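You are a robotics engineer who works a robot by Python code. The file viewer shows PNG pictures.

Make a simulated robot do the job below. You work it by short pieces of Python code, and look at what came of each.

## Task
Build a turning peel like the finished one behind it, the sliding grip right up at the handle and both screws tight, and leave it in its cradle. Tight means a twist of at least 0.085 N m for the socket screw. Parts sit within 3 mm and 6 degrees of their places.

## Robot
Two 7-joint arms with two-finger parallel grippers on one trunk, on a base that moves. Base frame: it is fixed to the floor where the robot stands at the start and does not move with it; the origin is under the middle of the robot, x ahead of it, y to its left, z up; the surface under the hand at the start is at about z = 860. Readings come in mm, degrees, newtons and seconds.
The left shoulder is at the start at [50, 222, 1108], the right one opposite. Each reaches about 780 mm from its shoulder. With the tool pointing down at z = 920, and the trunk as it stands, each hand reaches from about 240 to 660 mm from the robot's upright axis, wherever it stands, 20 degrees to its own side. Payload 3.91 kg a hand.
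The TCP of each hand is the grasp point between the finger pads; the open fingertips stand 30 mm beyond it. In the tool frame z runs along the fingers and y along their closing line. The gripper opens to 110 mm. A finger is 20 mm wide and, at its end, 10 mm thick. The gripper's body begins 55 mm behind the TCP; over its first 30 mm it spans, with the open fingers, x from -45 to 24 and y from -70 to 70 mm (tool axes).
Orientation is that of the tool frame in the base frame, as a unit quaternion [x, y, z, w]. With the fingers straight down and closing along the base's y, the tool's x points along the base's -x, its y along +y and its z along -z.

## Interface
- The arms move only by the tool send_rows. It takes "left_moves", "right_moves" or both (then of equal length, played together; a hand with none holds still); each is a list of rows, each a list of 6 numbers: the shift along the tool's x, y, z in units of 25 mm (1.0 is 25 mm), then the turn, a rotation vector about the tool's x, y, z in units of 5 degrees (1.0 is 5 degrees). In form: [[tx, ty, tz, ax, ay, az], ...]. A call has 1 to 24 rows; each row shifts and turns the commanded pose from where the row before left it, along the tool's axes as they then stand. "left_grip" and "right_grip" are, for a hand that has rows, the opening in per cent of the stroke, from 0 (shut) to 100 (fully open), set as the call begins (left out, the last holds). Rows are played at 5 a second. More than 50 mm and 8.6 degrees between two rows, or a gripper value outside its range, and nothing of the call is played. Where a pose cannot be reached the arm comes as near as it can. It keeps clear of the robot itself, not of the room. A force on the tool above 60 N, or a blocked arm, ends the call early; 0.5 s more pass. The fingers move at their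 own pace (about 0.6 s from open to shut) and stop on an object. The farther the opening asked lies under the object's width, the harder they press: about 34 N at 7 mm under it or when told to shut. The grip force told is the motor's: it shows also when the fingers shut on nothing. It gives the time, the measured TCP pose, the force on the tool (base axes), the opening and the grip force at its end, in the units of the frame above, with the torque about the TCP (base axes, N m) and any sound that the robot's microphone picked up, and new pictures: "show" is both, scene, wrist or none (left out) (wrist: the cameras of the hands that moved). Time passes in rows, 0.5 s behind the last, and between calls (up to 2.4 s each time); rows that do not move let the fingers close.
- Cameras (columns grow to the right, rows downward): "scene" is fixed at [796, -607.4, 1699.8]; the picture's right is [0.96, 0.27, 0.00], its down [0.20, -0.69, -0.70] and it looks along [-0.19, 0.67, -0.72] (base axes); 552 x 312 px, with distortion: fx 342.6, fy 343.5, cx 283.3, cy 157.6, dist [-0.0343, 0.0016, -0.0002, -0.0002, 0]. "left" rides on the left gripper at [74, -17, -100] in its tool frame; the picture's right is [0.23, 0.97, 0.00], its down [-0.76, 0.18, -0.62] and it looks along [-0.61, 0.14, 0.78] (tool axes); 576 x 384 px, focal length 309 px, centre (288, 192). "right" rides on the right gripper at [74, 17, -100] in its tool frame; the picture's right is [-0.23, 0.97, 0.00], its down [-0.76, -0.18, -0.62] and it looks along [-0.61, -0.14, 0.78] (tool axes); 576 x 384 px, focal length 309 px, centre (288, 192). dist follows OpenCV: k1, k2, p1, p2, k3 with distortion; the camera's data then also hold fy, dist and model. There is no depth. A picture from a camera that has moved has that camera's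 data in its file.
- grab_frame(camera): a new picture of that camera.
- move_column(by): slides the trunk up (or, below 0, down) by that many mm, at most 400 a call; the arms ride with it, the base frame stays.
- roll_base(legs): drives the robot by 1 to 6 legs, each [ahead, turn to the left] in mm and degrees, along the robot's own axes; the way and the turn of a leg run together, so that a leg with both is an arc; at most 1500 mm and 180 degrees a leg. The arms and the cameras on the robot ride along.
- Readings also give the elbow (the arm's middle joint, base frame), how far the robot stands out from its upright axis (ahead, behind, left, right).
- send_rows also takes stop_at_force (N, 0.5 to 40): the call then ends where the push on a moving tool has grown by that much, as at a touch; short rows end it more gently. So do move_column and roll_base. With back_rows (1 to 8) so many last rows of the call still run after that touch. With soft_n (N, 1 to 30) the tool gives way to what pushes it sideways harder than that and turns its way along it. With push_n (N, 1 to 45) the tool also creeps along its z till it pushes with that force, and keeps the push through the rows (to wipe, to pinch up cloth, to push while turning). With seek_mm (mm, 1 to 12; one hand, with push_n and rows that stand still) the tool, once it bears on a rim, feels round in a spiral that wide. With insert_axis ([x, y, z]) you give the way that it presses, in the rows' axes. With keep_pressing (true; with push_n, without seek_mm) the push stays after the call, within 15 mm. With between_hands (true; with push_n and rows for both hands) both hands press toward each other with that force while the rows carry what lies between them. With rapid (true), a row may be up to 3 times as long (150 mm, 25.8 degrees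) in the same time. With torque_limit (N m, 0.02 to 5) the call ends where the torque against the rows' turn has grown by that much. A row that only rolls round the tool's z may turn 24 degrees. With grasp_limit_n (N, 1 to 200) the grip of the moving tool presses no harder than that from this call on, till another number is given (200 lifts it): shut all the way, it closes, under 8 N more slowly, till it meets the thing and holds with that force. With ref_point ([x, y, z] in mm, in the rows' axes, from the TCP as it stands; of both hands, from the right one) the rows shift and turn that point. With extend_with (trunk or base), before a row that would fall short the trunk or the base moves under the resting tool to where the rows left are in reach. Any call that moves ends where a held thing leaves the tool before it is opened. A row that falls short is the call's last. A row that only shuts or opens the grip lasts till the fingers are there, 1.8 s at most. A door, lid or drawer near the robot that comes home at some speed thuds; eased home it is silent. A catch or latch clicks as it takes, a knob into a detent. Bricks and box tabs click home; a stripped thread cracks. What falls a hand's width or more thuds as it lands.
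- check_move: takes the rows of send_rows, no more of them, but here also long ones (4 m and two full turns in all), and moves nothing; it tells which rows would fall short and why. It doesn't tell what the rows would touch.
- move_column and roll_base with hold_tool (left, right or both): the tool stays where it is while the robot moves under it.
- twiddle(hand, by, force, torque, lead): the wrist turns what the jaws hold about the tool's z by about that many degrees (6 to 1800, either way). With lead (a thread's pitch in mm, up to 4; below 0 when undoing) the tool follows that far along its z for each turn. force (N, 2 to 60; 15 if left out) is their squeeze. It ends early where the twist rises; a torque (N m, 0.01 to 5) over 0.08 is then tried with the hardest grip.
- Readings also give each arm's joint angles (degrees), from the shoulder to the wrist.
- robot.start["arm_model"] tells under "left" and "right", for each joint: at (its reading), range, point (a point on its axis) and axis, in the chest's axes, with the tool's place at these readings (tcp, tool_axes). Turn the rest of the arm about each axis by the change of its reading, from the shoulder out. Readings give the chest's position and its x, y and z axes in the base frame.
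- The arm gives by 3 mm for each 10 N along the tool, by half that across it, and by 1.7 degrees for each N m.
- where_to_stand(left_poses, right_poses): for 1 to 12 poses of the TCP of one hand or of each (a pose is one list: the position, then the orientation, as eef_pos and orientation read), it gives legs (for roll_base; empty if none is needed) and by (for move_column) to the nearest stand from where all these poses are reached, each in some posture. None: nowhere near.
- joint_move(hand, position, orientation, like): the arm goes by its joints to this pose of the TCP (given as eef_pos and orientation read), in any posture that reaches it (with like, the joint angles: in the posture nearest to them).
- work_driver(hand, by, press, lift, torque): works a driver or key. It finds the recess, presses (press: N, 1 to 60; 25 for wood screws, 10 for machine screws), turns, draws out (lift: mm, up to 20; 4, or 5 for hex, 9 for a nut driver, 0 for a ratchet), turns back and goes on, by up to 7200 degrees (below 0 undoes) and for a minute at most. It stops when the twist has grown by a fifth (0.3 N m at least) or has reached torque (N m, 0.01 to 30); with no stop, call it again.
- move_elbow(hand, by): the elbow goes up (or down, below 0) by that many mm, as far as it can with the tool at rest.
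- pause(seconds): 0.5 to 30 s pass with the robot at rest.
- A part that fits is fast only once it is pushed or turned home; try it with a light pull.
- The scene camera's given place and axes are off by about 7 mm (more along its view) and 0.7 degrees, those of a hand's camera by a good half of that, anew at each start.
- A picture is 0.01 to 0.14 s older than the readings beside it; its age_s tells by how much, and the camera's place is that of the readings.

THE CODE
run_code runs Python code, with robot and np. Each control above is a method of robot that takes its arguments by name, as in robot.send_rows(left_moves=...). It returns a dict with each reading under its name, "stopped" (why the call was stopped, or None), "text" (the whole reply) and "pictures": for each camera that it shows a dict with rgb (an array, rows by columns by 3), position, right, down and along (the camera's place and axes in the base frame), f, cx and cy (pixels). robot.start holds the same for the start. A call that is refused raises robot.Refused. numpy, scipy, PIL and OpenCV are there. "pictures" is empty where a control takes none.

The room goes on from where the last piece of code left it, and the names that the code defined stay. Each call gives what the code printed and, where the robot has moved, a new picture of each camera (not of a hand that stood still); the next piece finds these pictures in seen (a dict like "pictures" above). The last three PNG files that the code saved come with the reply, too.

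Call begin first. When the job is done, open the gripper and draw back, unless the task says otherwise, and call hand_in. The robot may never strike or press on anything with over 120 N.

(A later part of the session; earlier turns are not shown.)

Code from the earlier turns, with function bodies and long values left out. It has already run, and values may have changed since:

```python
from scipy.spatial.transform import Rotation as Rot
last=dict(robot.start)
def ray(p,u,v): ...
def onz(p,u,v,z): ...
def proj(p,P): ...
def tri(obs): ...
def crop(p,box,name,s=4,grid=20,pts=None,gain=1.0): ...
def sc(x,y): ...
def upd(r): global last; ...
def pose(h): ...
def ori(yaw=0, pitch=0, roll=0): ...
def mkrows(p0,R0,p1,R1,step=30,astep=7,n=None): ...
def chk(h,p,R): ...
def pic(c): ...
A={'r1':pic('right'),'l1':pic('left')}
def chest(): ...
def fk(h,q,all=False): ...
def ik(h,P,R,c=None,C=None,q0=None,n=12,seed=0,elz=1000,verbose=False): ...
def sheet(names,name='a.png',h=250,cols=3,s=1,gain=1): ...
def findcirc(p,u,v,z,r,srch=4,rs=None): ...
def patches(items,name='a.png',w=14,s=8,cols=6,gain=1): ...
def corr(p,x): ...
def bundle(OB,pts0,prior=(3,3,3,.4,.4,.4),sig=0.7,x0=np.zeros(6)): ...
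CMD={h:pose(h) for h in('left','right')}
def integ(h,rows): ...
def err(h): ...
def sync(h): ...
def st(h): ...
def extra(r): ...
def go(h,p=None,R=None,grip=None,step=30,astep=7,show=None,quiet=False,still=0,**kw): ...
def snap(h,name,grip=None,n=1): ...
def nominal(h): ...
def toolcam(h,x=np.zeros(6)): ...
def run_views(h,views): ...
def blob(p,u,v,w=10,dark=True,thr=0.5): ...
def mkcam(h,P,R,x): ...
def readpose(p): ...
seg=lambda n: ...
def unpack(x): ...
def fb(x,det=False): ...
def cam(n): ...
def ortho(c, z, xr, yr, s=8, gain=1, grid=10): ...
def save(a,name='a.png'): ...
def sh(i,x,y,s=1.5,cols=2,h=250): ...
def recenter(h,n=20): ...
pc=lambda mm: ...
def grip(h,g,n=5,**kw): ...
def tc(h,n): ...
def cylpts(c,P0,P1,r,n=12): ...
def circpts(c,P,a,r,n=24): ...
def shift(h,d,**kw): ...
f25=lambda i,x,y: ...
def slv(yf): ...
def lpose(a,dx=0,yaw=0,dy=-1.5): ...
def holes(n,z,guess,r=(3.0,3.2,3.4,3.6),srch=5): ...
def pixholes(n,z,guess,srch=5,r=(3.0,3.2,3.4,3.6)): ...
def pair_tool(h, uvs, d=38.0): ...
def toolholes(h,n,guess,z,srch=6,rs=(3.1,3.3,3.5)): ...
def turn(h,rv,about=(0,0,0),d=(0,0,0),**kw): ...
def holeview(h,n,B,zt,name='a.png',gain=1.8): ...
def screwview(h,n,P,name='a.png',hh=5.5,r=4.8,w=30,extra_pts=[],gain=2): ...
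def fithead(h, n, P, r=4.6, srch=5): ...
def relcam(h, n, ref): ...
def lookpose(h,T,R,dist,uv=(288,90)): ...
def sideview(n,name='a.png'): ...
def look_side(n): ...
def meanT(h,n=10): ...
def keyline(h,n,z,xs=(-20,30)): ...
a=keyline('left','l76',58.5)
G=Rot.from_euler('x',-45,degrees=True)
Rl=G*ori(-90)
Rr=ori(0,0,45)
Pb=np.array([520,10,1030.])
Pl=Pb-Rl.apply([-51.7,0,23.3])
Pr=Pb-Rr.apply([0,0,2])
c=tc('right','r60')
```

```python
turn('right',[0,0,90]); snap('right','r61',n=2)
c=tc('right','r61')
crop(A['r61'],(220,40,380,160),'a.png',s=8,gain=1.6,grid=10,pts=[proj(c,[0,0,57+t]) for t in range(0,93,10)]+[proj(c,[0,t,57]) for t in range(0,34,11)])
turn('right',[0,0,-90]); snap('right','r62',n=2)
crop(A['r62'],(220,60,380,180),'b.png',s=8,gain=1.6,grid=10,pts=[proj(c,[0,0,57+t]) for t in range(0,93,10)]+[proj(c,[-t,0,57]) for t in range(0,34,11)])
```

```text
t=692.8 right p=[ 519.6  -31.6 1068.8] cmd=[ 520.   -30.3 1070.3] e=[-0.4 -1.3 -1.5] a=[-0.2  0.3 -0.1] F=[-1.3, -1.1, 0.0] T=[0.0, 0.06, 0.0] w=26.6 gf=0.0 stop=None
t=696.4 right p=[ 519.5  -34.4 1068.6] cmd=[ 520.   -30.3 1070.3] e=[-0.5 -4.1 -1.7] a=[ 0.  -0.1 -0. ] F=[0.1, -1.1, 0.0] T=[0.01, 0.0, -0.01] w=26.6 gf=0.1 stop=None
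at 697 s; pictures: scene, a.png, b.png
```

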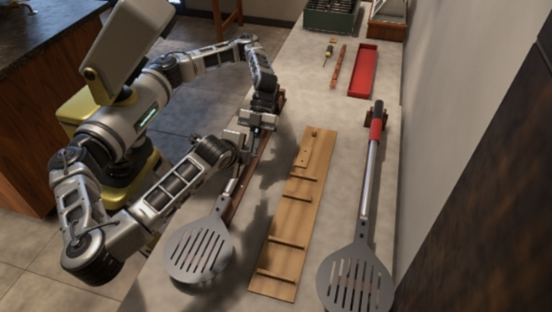

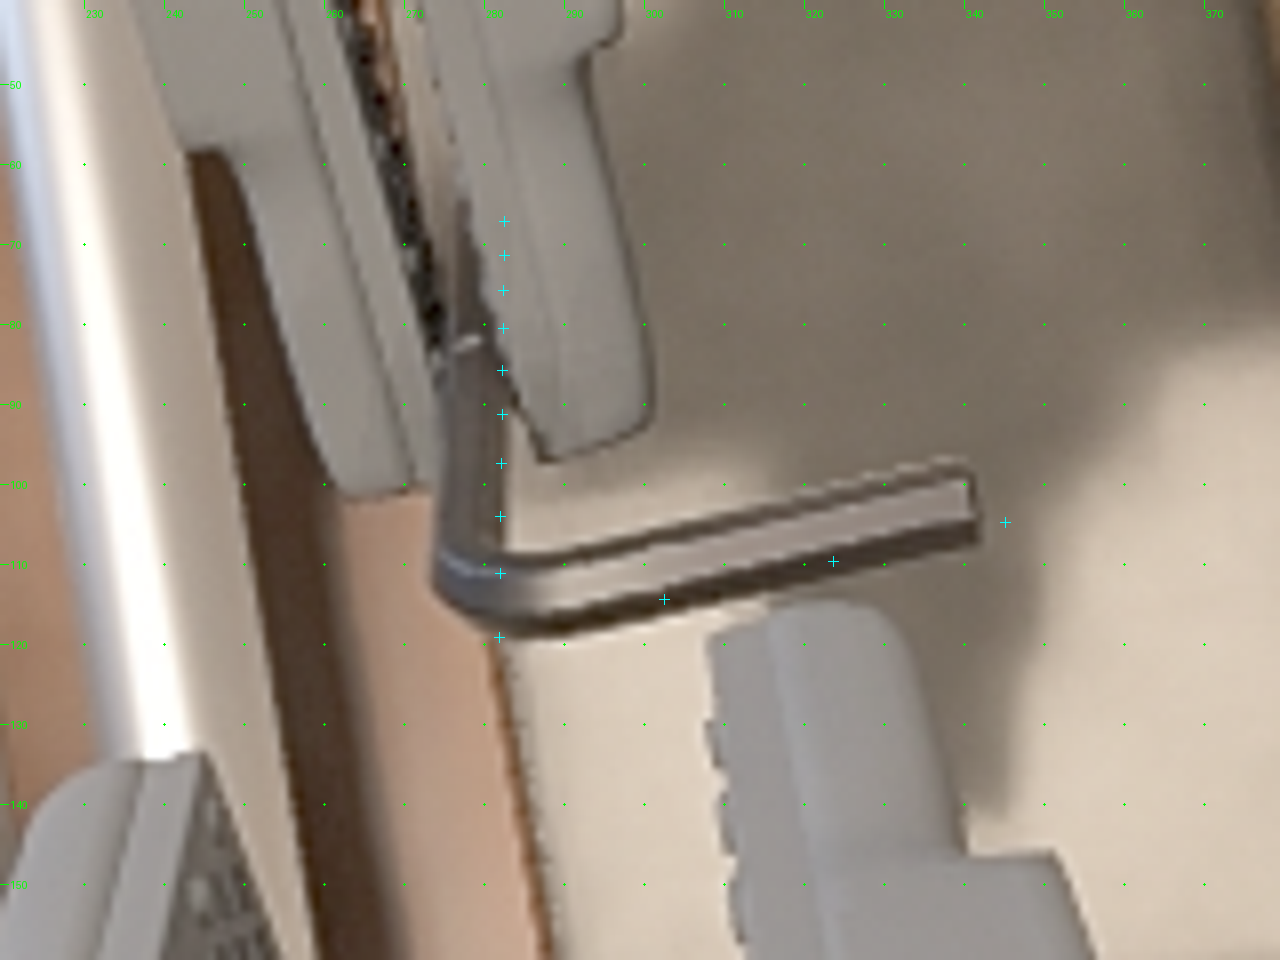

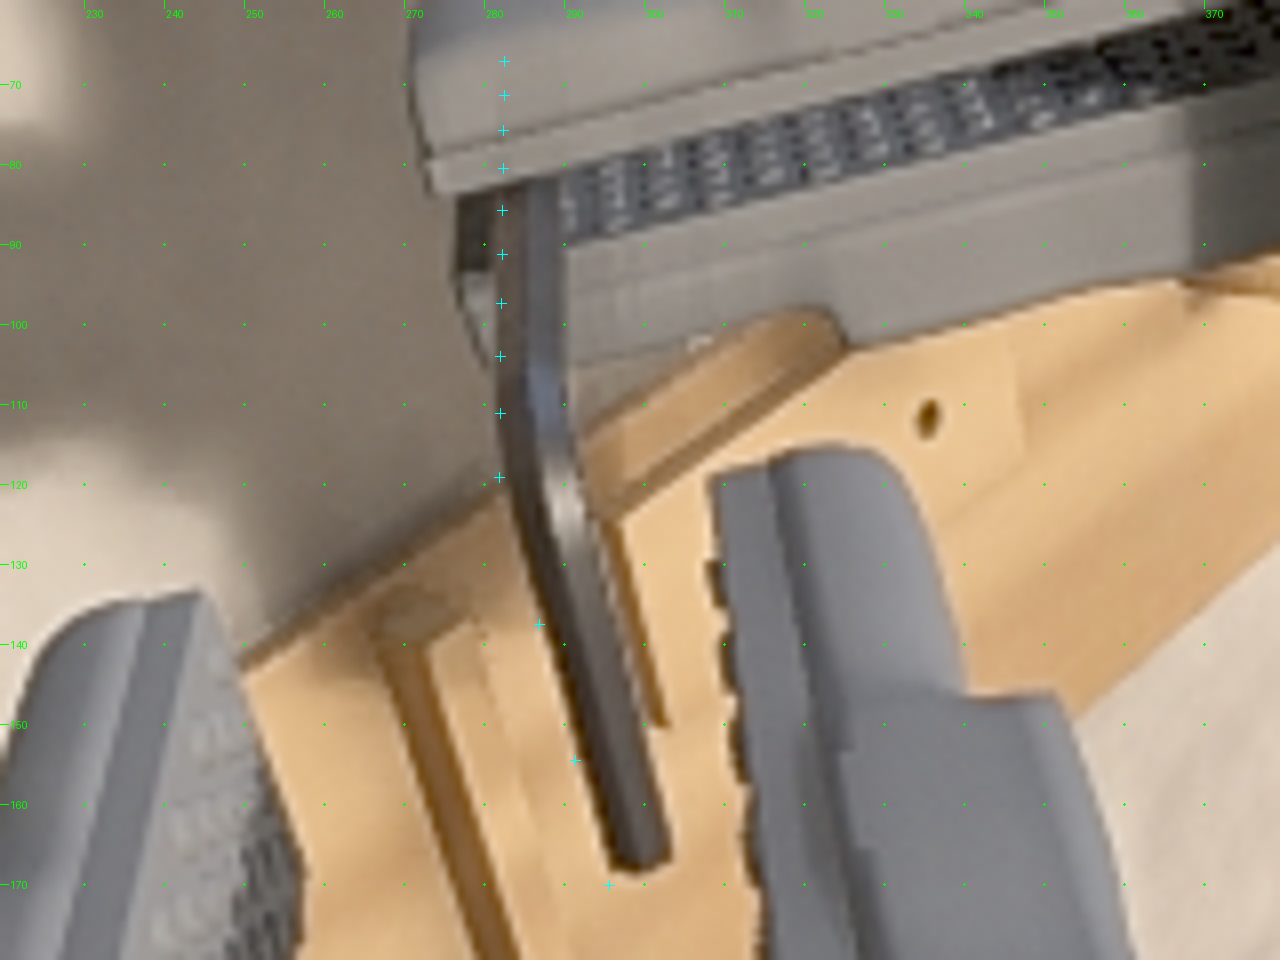

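```python
shift('right',[2.2,1.5,25],step=6,stop_at_force=4)
shift('right',[0,0,30],step=5,stop_at_force=4); snap('right','r63',n=2)
c=tc('right','r63')
crop(A['r63'],(220,70,360,250),'a.png',s=7,gain=1.6,grid=10,pts=[proj(c,[0,0,2+t]) for t in range(0,93,10)]+[proj(c,[-t,0,2]) for t in range(0,34,11)])
```

```text
t=698.3 right p=[ 516.3  -13.1 1050. ] cmd=[ 517.8  -11.6 1053.7] e=[-1.5 -1.5 -3.7] a=[-0.1  0.2 -0.2] F=[-0.3, 0.2, 0.4] T=[-0.01, -0.01, -0.01] w=26.6 gf=0.1 stop=None
t=700.0 right p=[ 518.5    7.1 1031.9] cmd=[ 517.8    9.6 1032.5] e=[ 0.7 -2.5 -0.6] a=[-0.1  0.  -0.1] F=[0.5, 0.4, -0.1] T=[-0.01, -0.03, -0.02] w=26.6 gf=0.0 stop=None
at 701 s; pictures: scene, right, a.png
```

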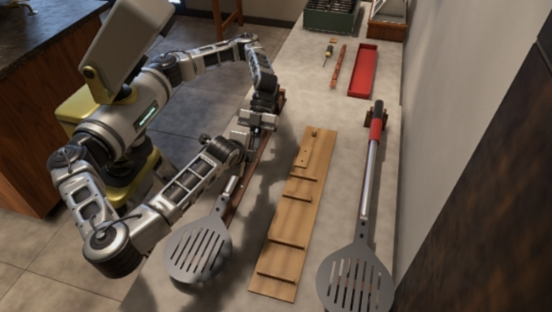

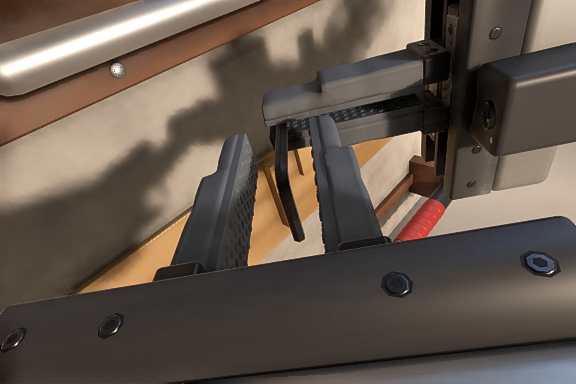

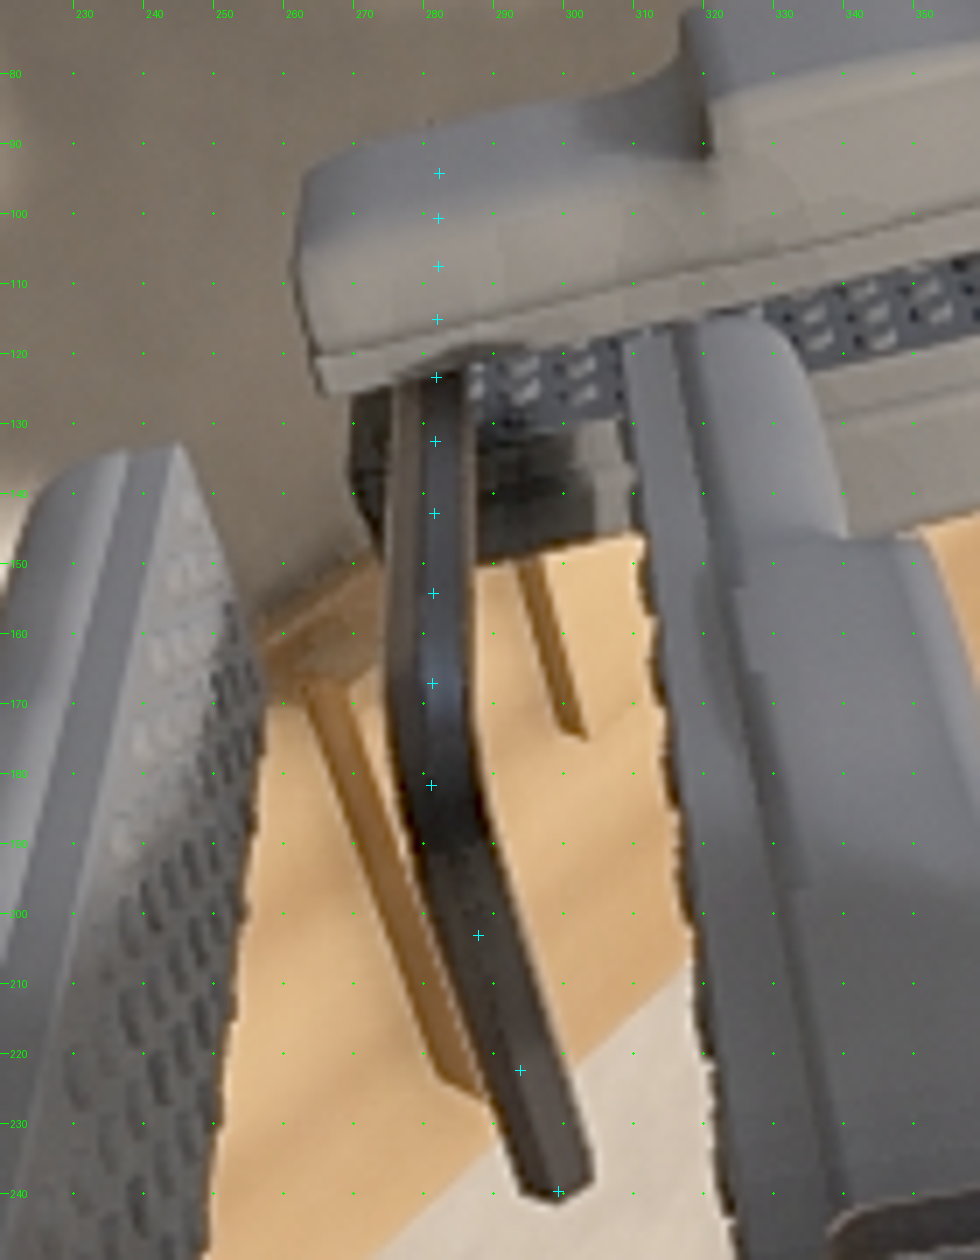

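```python
grip('right',pc(11),n=3); grip('right',0,n=4); st('left')
HAND=dict(left=CMD['left'],right=CMD['right'],lread=pose('left'),rread=pose('right'))
snap('right','r64')
grip('left',pc(24),n=3)
shift('left',[0,0,-50],step=8)
go('left',[560,260,1080],ori(-90),quiet=True)
go('right',[520,-60,1070],ori(0)); snap('right','r65',n=2)
c=tc('right','r65')
crop(A['r65'],(250,75,315,135),'a.png',s=16,gain=1.6,grid=10,pts=circpts(c,[0,0,94],[0,0,1],2.5,8))
```

```text
t=701.5 right p=[ 518.8    7.1 1031.8] cmd=[ 517.8    9.6 1032.5] e=[ 1.  -2.5 -0.7] a=[-0.1  0.2 -0.2] F=[0.0, 0.2, 0.0] T=[0.0, -0.01, -0.02] w=11.3 gf=0.0 stop=None
   left_mean force [-0.02, -0.24, -0.24]
   right_mean force [0.01, 0.03, 0.08]
t=702.7 right p=[ 518.8    7.1 1031.9] cmd=[ 517.8    9.6 1032.5] e=[ 1.  -2.5 -0.6] a=[ 0.   0.  -0.1] F=[-0.5, -0.3, -0.3] T=[-0.03, 0.02, 0.03] w=4.4 gf=34.1 stop=None
   left_mean force [-0.09, -0.27, -0.53]
   right_mean force [0.13, 0.19, -0.08]
t=702.7 left p=[ 518.    61.5 1010.5] cmd=[ 520.    63.  1009.9] e=[-2.  -1.5  0.6] a=[-0.2  0.1  0.1] F=[-0.4, 0.2, 0.1] T=[0.0, -0.02, -0.01] w=4.5 gf=33.6 stop=None
t=704.0 left p=[ 518.    61.5 1010.5] cmd=[ 520.    63.  1009.9] e=[-2.  -1.5  0.6] a=[-0.2  0.1  0.1] F=[0.3, 0.1, 0.3] T=[0.01, 0.0, 0.01] w=23.7 gf=0.1 stop=None
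   left_mean force [0.01, -0.1, -0.17]
   right_mean force [-0.32, 0.1, 0.06]
t=705.8 left p=[ 518.7   99.4 1044.7] cmd=[ 520.    98.4 1045.3] e=[-1.3  1.  -0.6] a=[-0.2  0.1  0.1] F=[-0.2, -0.2, -1.1] T=[0.02, 0.02, 0.02] w=23.7 gf=0.0 stop=None
t=709.6 right p=[ 518.9  -63.3 1070.2] cmd=[ 520.  -60. 1070.] e=[-1.1 -3.3  0.2] a=[ 0.1  0.3 -0.1] F=[-0.9, 0.9, -0.3] T=[0.01, -0.02, 0.0] w=4.4 gf=34.0 stop=None
at 710 s; pictures: scene, right, left, a.png
```

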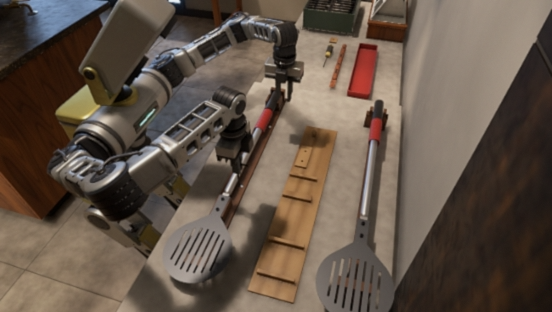

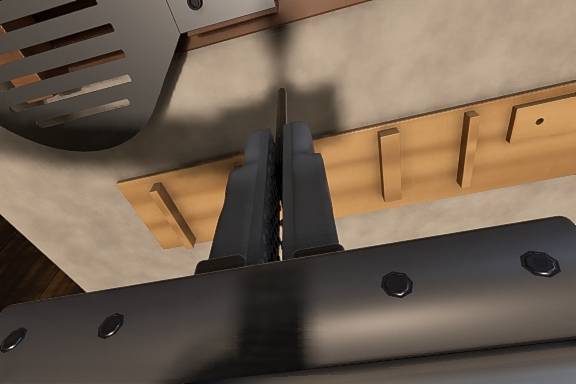

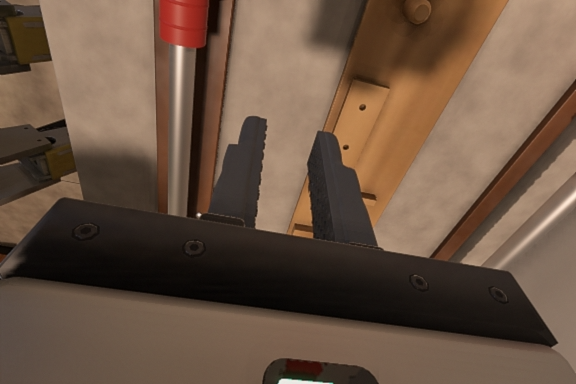

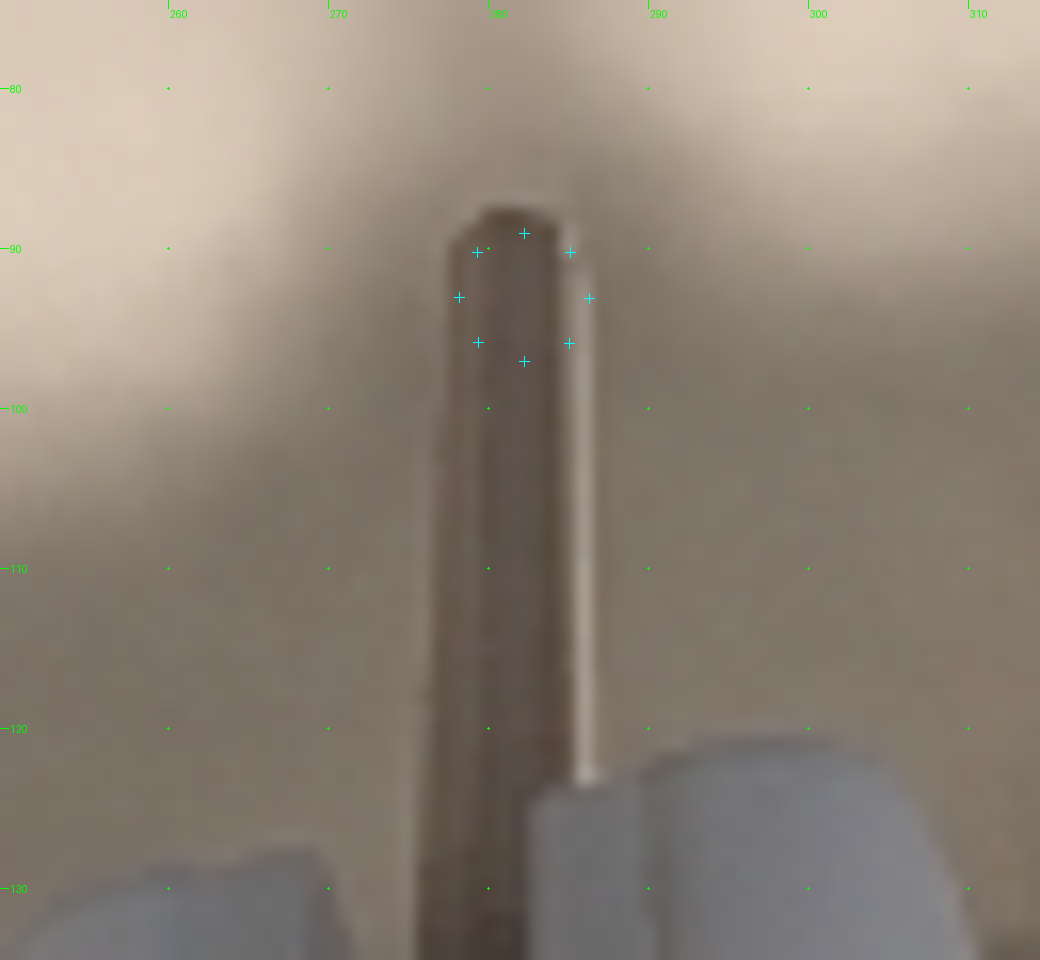

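```python
recenter('right',4)
go('right',[465.3,-74.2,1040],ori(-90),quiet=True)
go('right',[465.3,-74.2,1020],ori(-90),step=5); snap('right','r66',n=2); print(last['right_joint angles'])
c=tc('right','r66')
crop(A['r66'],(250,60,320,160),'a.png',s=12,gain=1.6,grid=10,pts=circpts(c,[0.8,-.2,107],[0,0,1],4.6,12)+circpts(c,[0.8-37.8,-.2,107],[0,0,1],4.6,12))
```

```text
recenter right [-0.6  -2.87 -1.44 -0.    0.12 -0.11]
t=714.3 right p=[ 466.5  -72.1 1019.9] cmd=[ 465.3  -74.2 1020. ] e=[ 1.2  2.1 -0.1] a=[-0.1 -0.2  0.5] F=[-0.5, -0.3, 0.0] T=[0.01, 0.02, 0.01] w=4.4 gf=33.5 stop=None
[128.3, 27.7, -111.0, 115.5, -59.9, 75.7, -12.7]
at 715 s; pictures: scene, right, a.png
```

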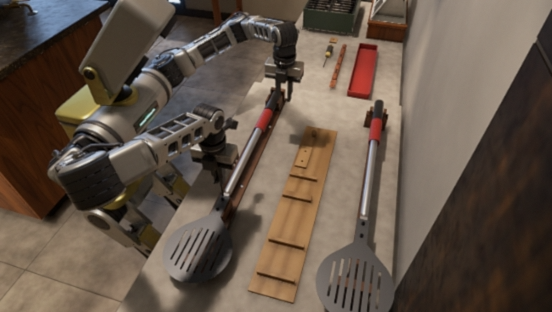

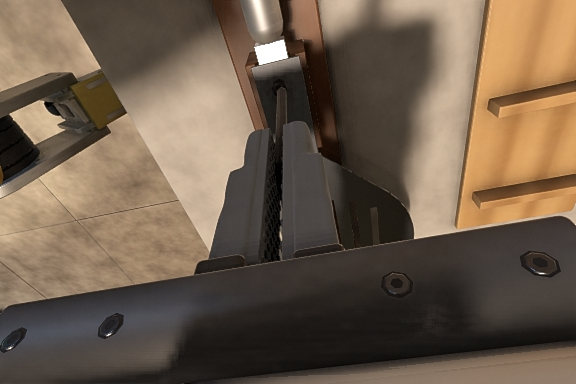

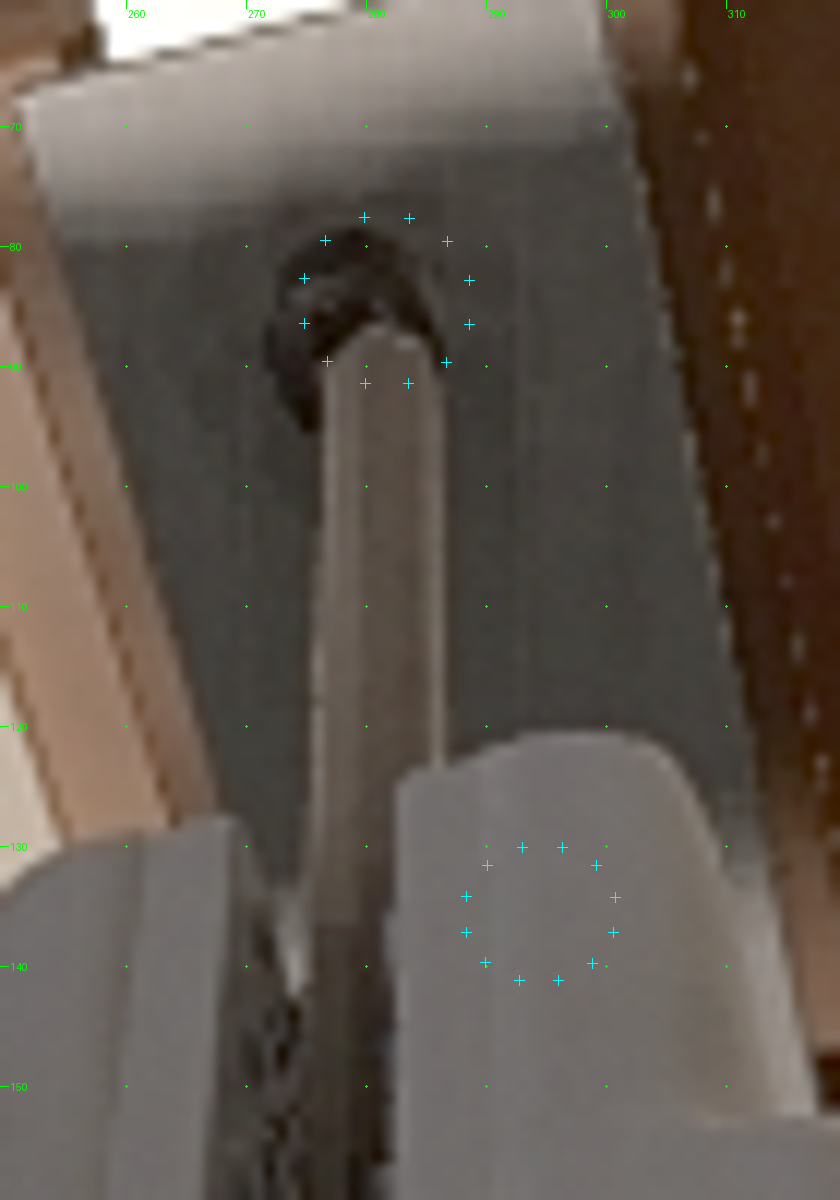

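```python
q=onz(c,279,88.3,107); print(q)
shift('right',[q[0]-0.8,q[1]+0.2,6],step=3,still=1); snap('right','r67',n=2)
turn('right',[0,0,-80]); snap('right','r68',n=2)
def keyview(n,z=101): 
    c=tc('right',n); return np.array(crop(A[n],(255,65,310,120),'a.png',s=14,gain=1.8,grid=10,pts=circpts(c,[0.8,-.2,z],[0,0,1],4.6,12)))
save(np.hstack([keyview('r67'),keyview('r68')]))
```

```text
[ -1.08  -2.52 107.  ]
t=715.7 right p=[ 463.7  -75.1 1013.7] cmd=[ 463.   -76.1 1014. ] e=[ 0.7  1.  -0.3] a=[-0.1 -0.2  0.5] F=[-0.3, 0.4, -0.3] T=[0.0, 0.02, -0.01] w=4.4 gf=34.2 stop=None
t=719.1 right p=[ 463.4  -75.6 1013.6] cmd=[ 463.   -76.1 1014. ] e=[ 0.4  0.5 -0.4] a=[ 0.2 -0.  -0.1] F=[0.0, -0.3, -0.2] T=[0.03, -0.02, 0.0] w=4.4 gf=33.6 stop=None
at 720 s; pictures: scene, right, a.png
```

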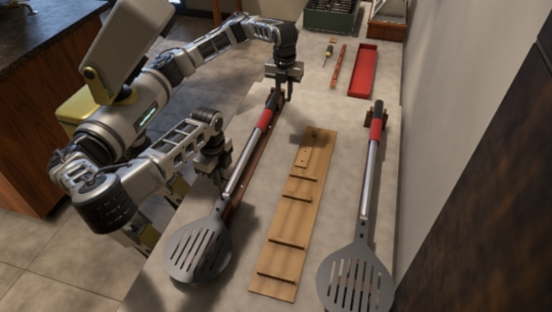

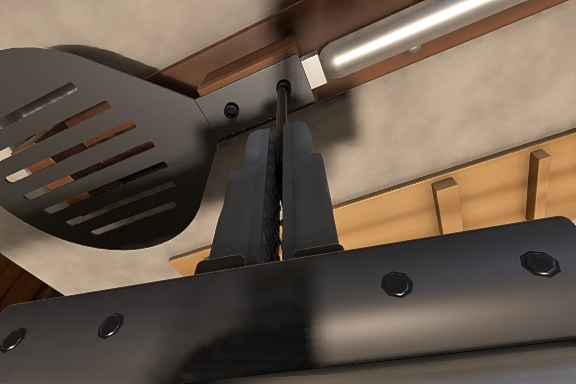

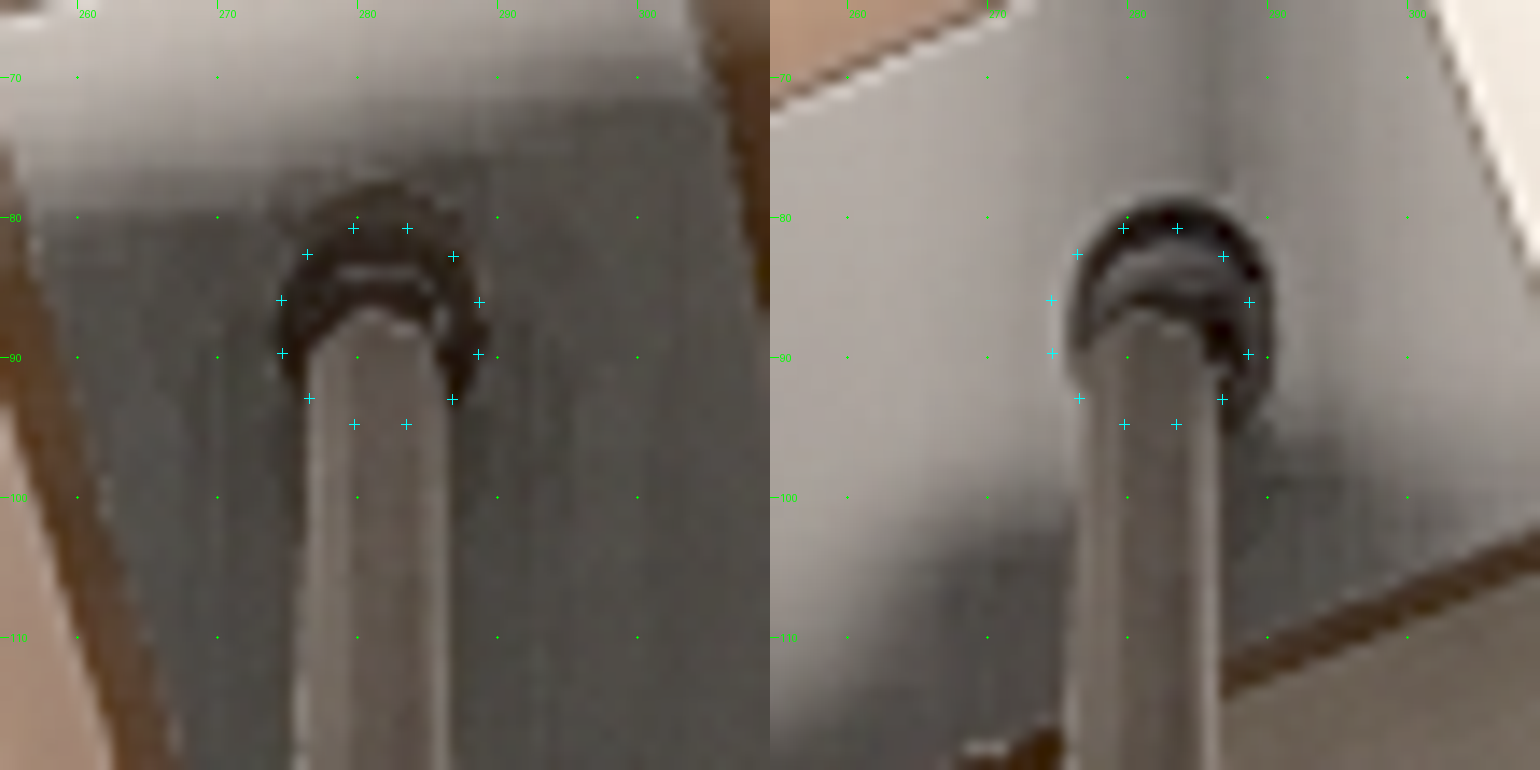

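```python
shift('right',[-0.5,0.7,0.5],still=1,quiet=True)
P_H2=CMD['right']
r=upd(robot.work_driver(hand='right',by=720,press=10,lift=5,torque=0.2)); print(r['text']); sync('right')
snap('right','r69',n=1)
save(keyview('r69',96))
```

```text
time_s: 740.3
left_eef_pos: [555.7, 260.6, 1078.7]
left_orientation: [0.704, 0.71, -0.003, 0.0]
left_force: [0.1, -0.6, -0.2]
left_ft_torque: [-0.03, 0.02, 0.0]
left_grip_width: 23.7
left_grip_force: 0.0
left_joint angles: [111.1, 52.2, -87.9, 96.2, 105.7, -107.0, -43.1]
left_elbow: [350.9, 449.2, 1182.3]
right_eef_pos: [463.9, -73.6, 1006.6]
right_orientation: [0.714, 0.7, -0.004, 0.009]
right_force: [0.8, 0.5, 0.6]
right_ft_torque: [0.03, -0.02, -0.02]
right_grip_width: 4.5
right_grip_force: 34.1
right_joint angles: [123.1, 28.5, -107.8, 116.9, -64.7, 77.9, -7.9]
right_elbow: [401.5, -345.2, 1250.9]
trunk travel left (down, up): [-351.0, 131.0]
robot x, y, heading: [118.7, 0.1, 0.0]
stands out: [493.0, 293.0, 509.0, 411.0]
chest position: [120.2, -0.3, 1109.2]
chest axes: [[1.0, 0.0016, 0.0001], [-0.0016, 1.0, 0.0001], [-0.0001, -0.0001, 1.0]]
turned: 20.0
stopped: the twist has grown
at 741 s; pictures: scene, right, a.png
```

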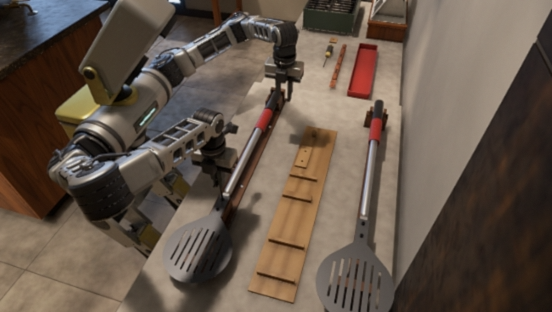

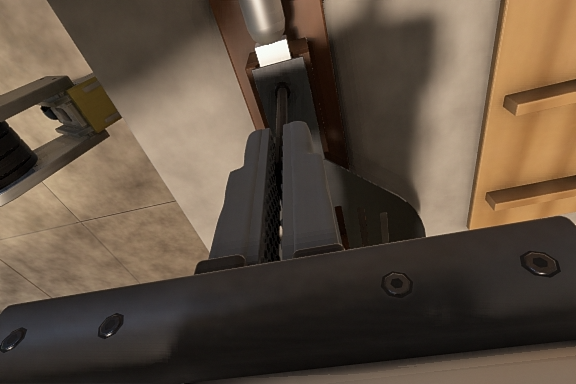

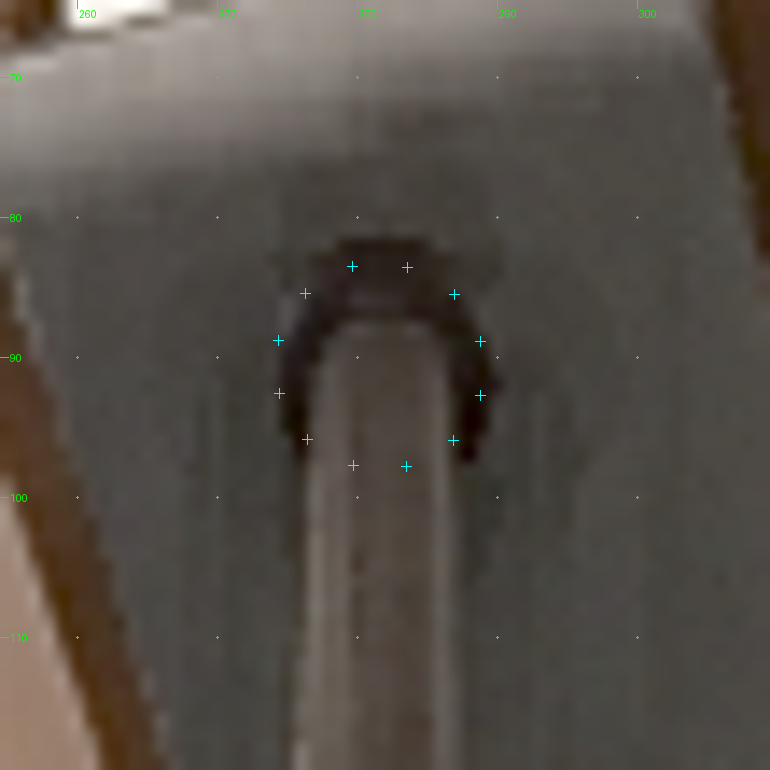

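```python
print('free',meanT('right',10))
r=shift('right',[0,0,6],step=.5,stop_at_force=5)
print(meanT('right',6)); st('right')
snap('right','r70'); save(keyview('r70',92))
```

```text
free ([-0.022, -0.014, 0.003], [0.4, -0.1, 0.3], 34.1)
t=744.9 right p=[ 464.   -73.5 1006.5] cmd=[ 463.9  -73.7 1000.6] e=[0.1 0.2 5.9] a=[0. 0. 0.] F=[0.0, -0.2, 0.7] T=[0.0, -0.02, 0.03] w=4.4 gf=33.6 stop=stopped in row 4 (right hand): the force on the tool changed by as much as was asked; the commanded pose now lies on the row's line, as far along as the tool got
   stopped in row 4 (right hand) the force on the tool changed by as much as was asked; the commanded pose now lies on the row's line, as far along as the tool got
   (resynced)
([-0.003, -0.013, 0.017], [-0.1, 0.2, 0.2], 34.3)
t=746.7 right p=[ 464.   -73.5 1006.6] cmd=[ 464.   -73.5 1006.5] e=[0.  0.  0.1] a=[0. 0. 0.] F=[0.2, 0.1, 0.0] T=[0.0, -0.03, 0.01] w=4.4 gf=34.3 stop=None
at 747 s; pictures: scene, a.png
```

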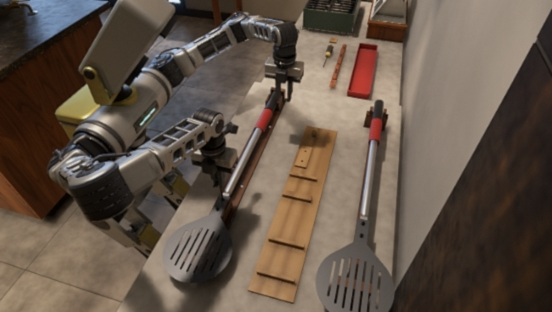

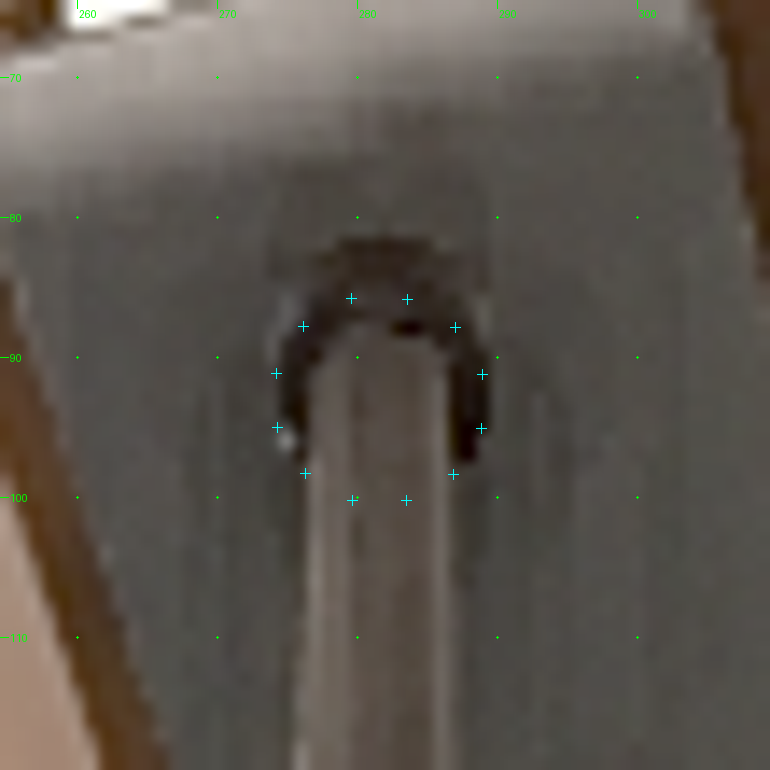

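```python
def torque_probe(target=0.17,maxdeg=40,step=2):
    a=0
    while a<maxdeg:
        r=turn('right',[0,0,step],astep=1,quiet=True); a+=step
        if any('sound' in k for k in r): print('SOUND',r['text'])
        T,F,g=meanT('right',5); print(a,T,F,last['right_grip_width'])
        if T[2]>=target or r['stopped']: break
    return a
shift('right',[0,0,1.5],step=.5,still=2)
a=torque_probe()
```

```text
t=748.1 right p=[ 464.   -73.5 1006.5] cmd=[ 464.   -73.5 1005. ] e=[-0.   0.   1.5] a=[0. 0. 0.] F=[0.5, -0.7, 1.6] T=[0.0, -0.03, 0.02] w=4.4 gf=33.8 stop=None
   left_mean force [-0.17, -0.02, -0.48]
   right_mean force [-0.32, 0.15, 3.06]
2 [-0.086, -0.0, 0.136] [0.6, -1.0, 3.2] 4.5
4 [-0.044, -0.044, 0.158] [1.3, -0.9, 4.9] 4.5
6 [-0.016, 0.0, 0.14] [0.3, -0.6, 3.5] 4.5
8 [0.062, 0.022, 0.196] [0.3, -0.2, 3.0] 4.5
at 757 s; pictures: scene, right
```

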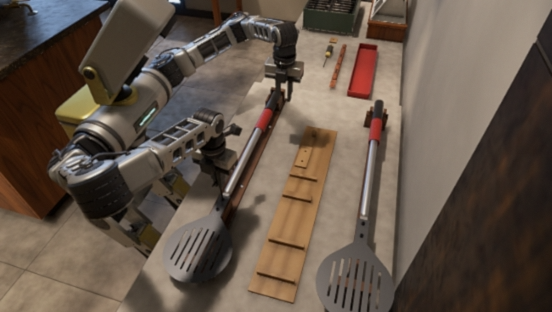

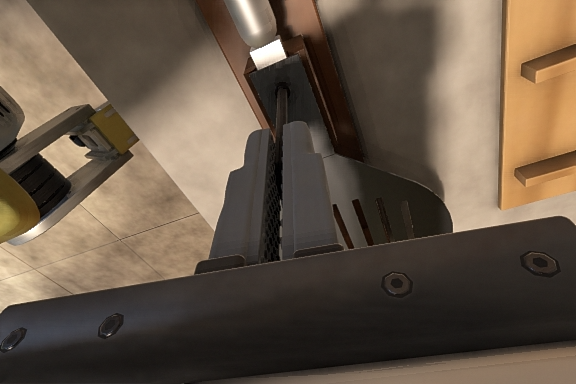

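```python
turn('right',[0,0,-1.5],astep=1,quiet=True); print(meanT('right',5))
shift('right',[0,0,-5],step=1,still=2)
shift('right',[0,0,-10],step=3)
p,R=CMD['right']
go('right',[p[0],p[1]-37.8,1020],ori(-10),quiet=True)
go('right',[p[0],p[1]-37.8,1015],ori(-10),step=3); snap('right','r71',n=2)
c=tc('right','r71')
crop(A['r71'],(255,65,350,120),'a.png',s=14,gain=1.8,grid=10,pts=circpts(c,[0.8,-.2,102],[0,0,1],4.6,12));
```

```text
([-0.06, 0.06, 0.056], [-0.4, -0.8, 3.3], 34.0)
t=761.0 right p=[ 463.8  -74.7 1008.3] cmd=[ 464.   -73.4 1010. ] e=[-0.2 -1.3 -1.7] a=[ 0.2  0.4 -0.3] F=[-0.2, 0.5, -3.3] T=[0.02, 0.01, 0.04] w=4.5 gf=33.6 stop=None
   left_mean force [0.05, -0.06, 0.03]
   right_mean force [-0.12, -0.14, -3.46]
t=762.0 right p=[ 463.5  -73.1 1017.7] cmd=[ 463.9  -73.3 1020. ] e=[-0.4  0.2 -2.3] a=[ 0.2  0.1 -0.4] F=[-0.1, 0.9, -3.3] T=[0.02, 0.01, 0.06] w=4.5 gf=33.9 stop=None
t=765.8 right p=[ 464.3 -111.3 1015.2] cmd=[ 463.9 -111.1 1015. ] e=[ 0.4 -0.2  0.2] a=[-0.1  0.2 -0.3] F=[0.6, 0.5, -0.2] T=[0.03, 0.01, 0.01] w=4.4 gf=34.0 stop=None
at 766 s; pictures: scene, right, a.png
```

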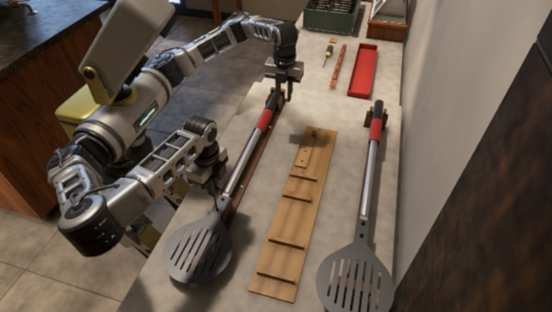

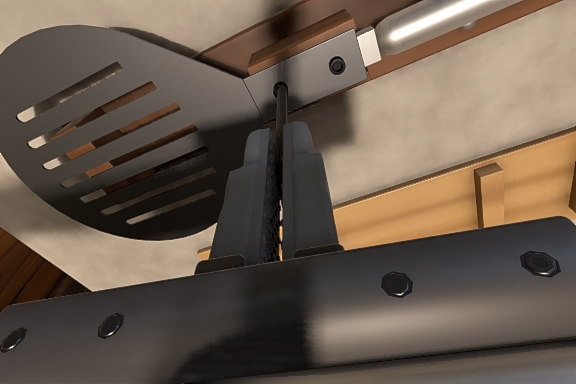

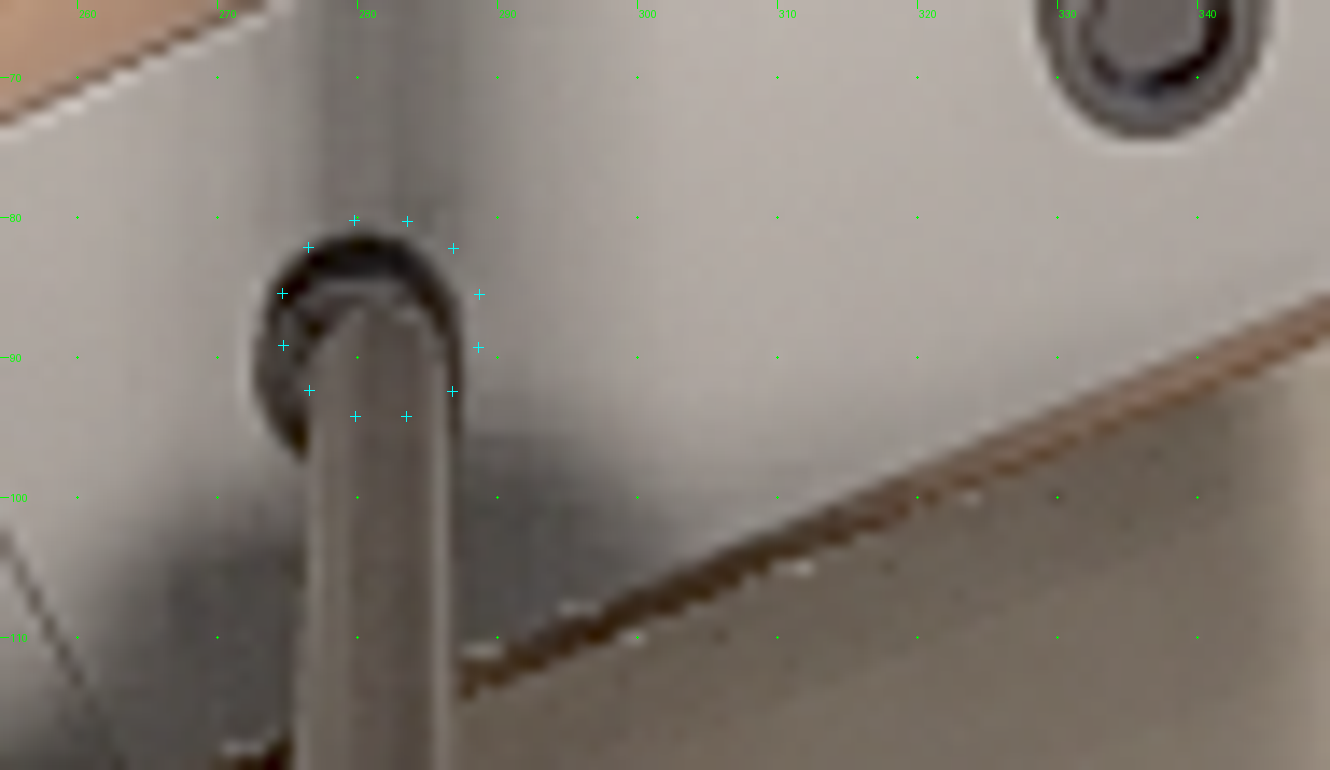

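```python
go('right',[520,-150,1090],ori(-10,-15),quiet=True); snap('right','r72')
go('right',[400,-150,1080],ori(0,0),quiet=True); snap('right','r73')
go('left',[465,330,1000],ori(-90),grip=100,quiet=True); snap('left','l80')
go('left',[440,410,990],ori(0),quiet=True); snap('left','l81')
save(ortho(cam('r73'),907.5,(355,575),(-350,20),s=4,gain=1.3,grid=20),'a.png')
save(np.vstack([ortho(cam('l81'),902,(420,510),(300,520),s=6,gain=1.6),ortho(cam('l34'),902,(420,510),(300,520),s=6,gain=1.6)]),'b.png')
crop(A['l80'],(230,0,400,110),'c.png',s=6,gain=1.5,grid=0);
```

```text
at 775 s; pictures: scene, right, left, a.png, b.png, c.png
```

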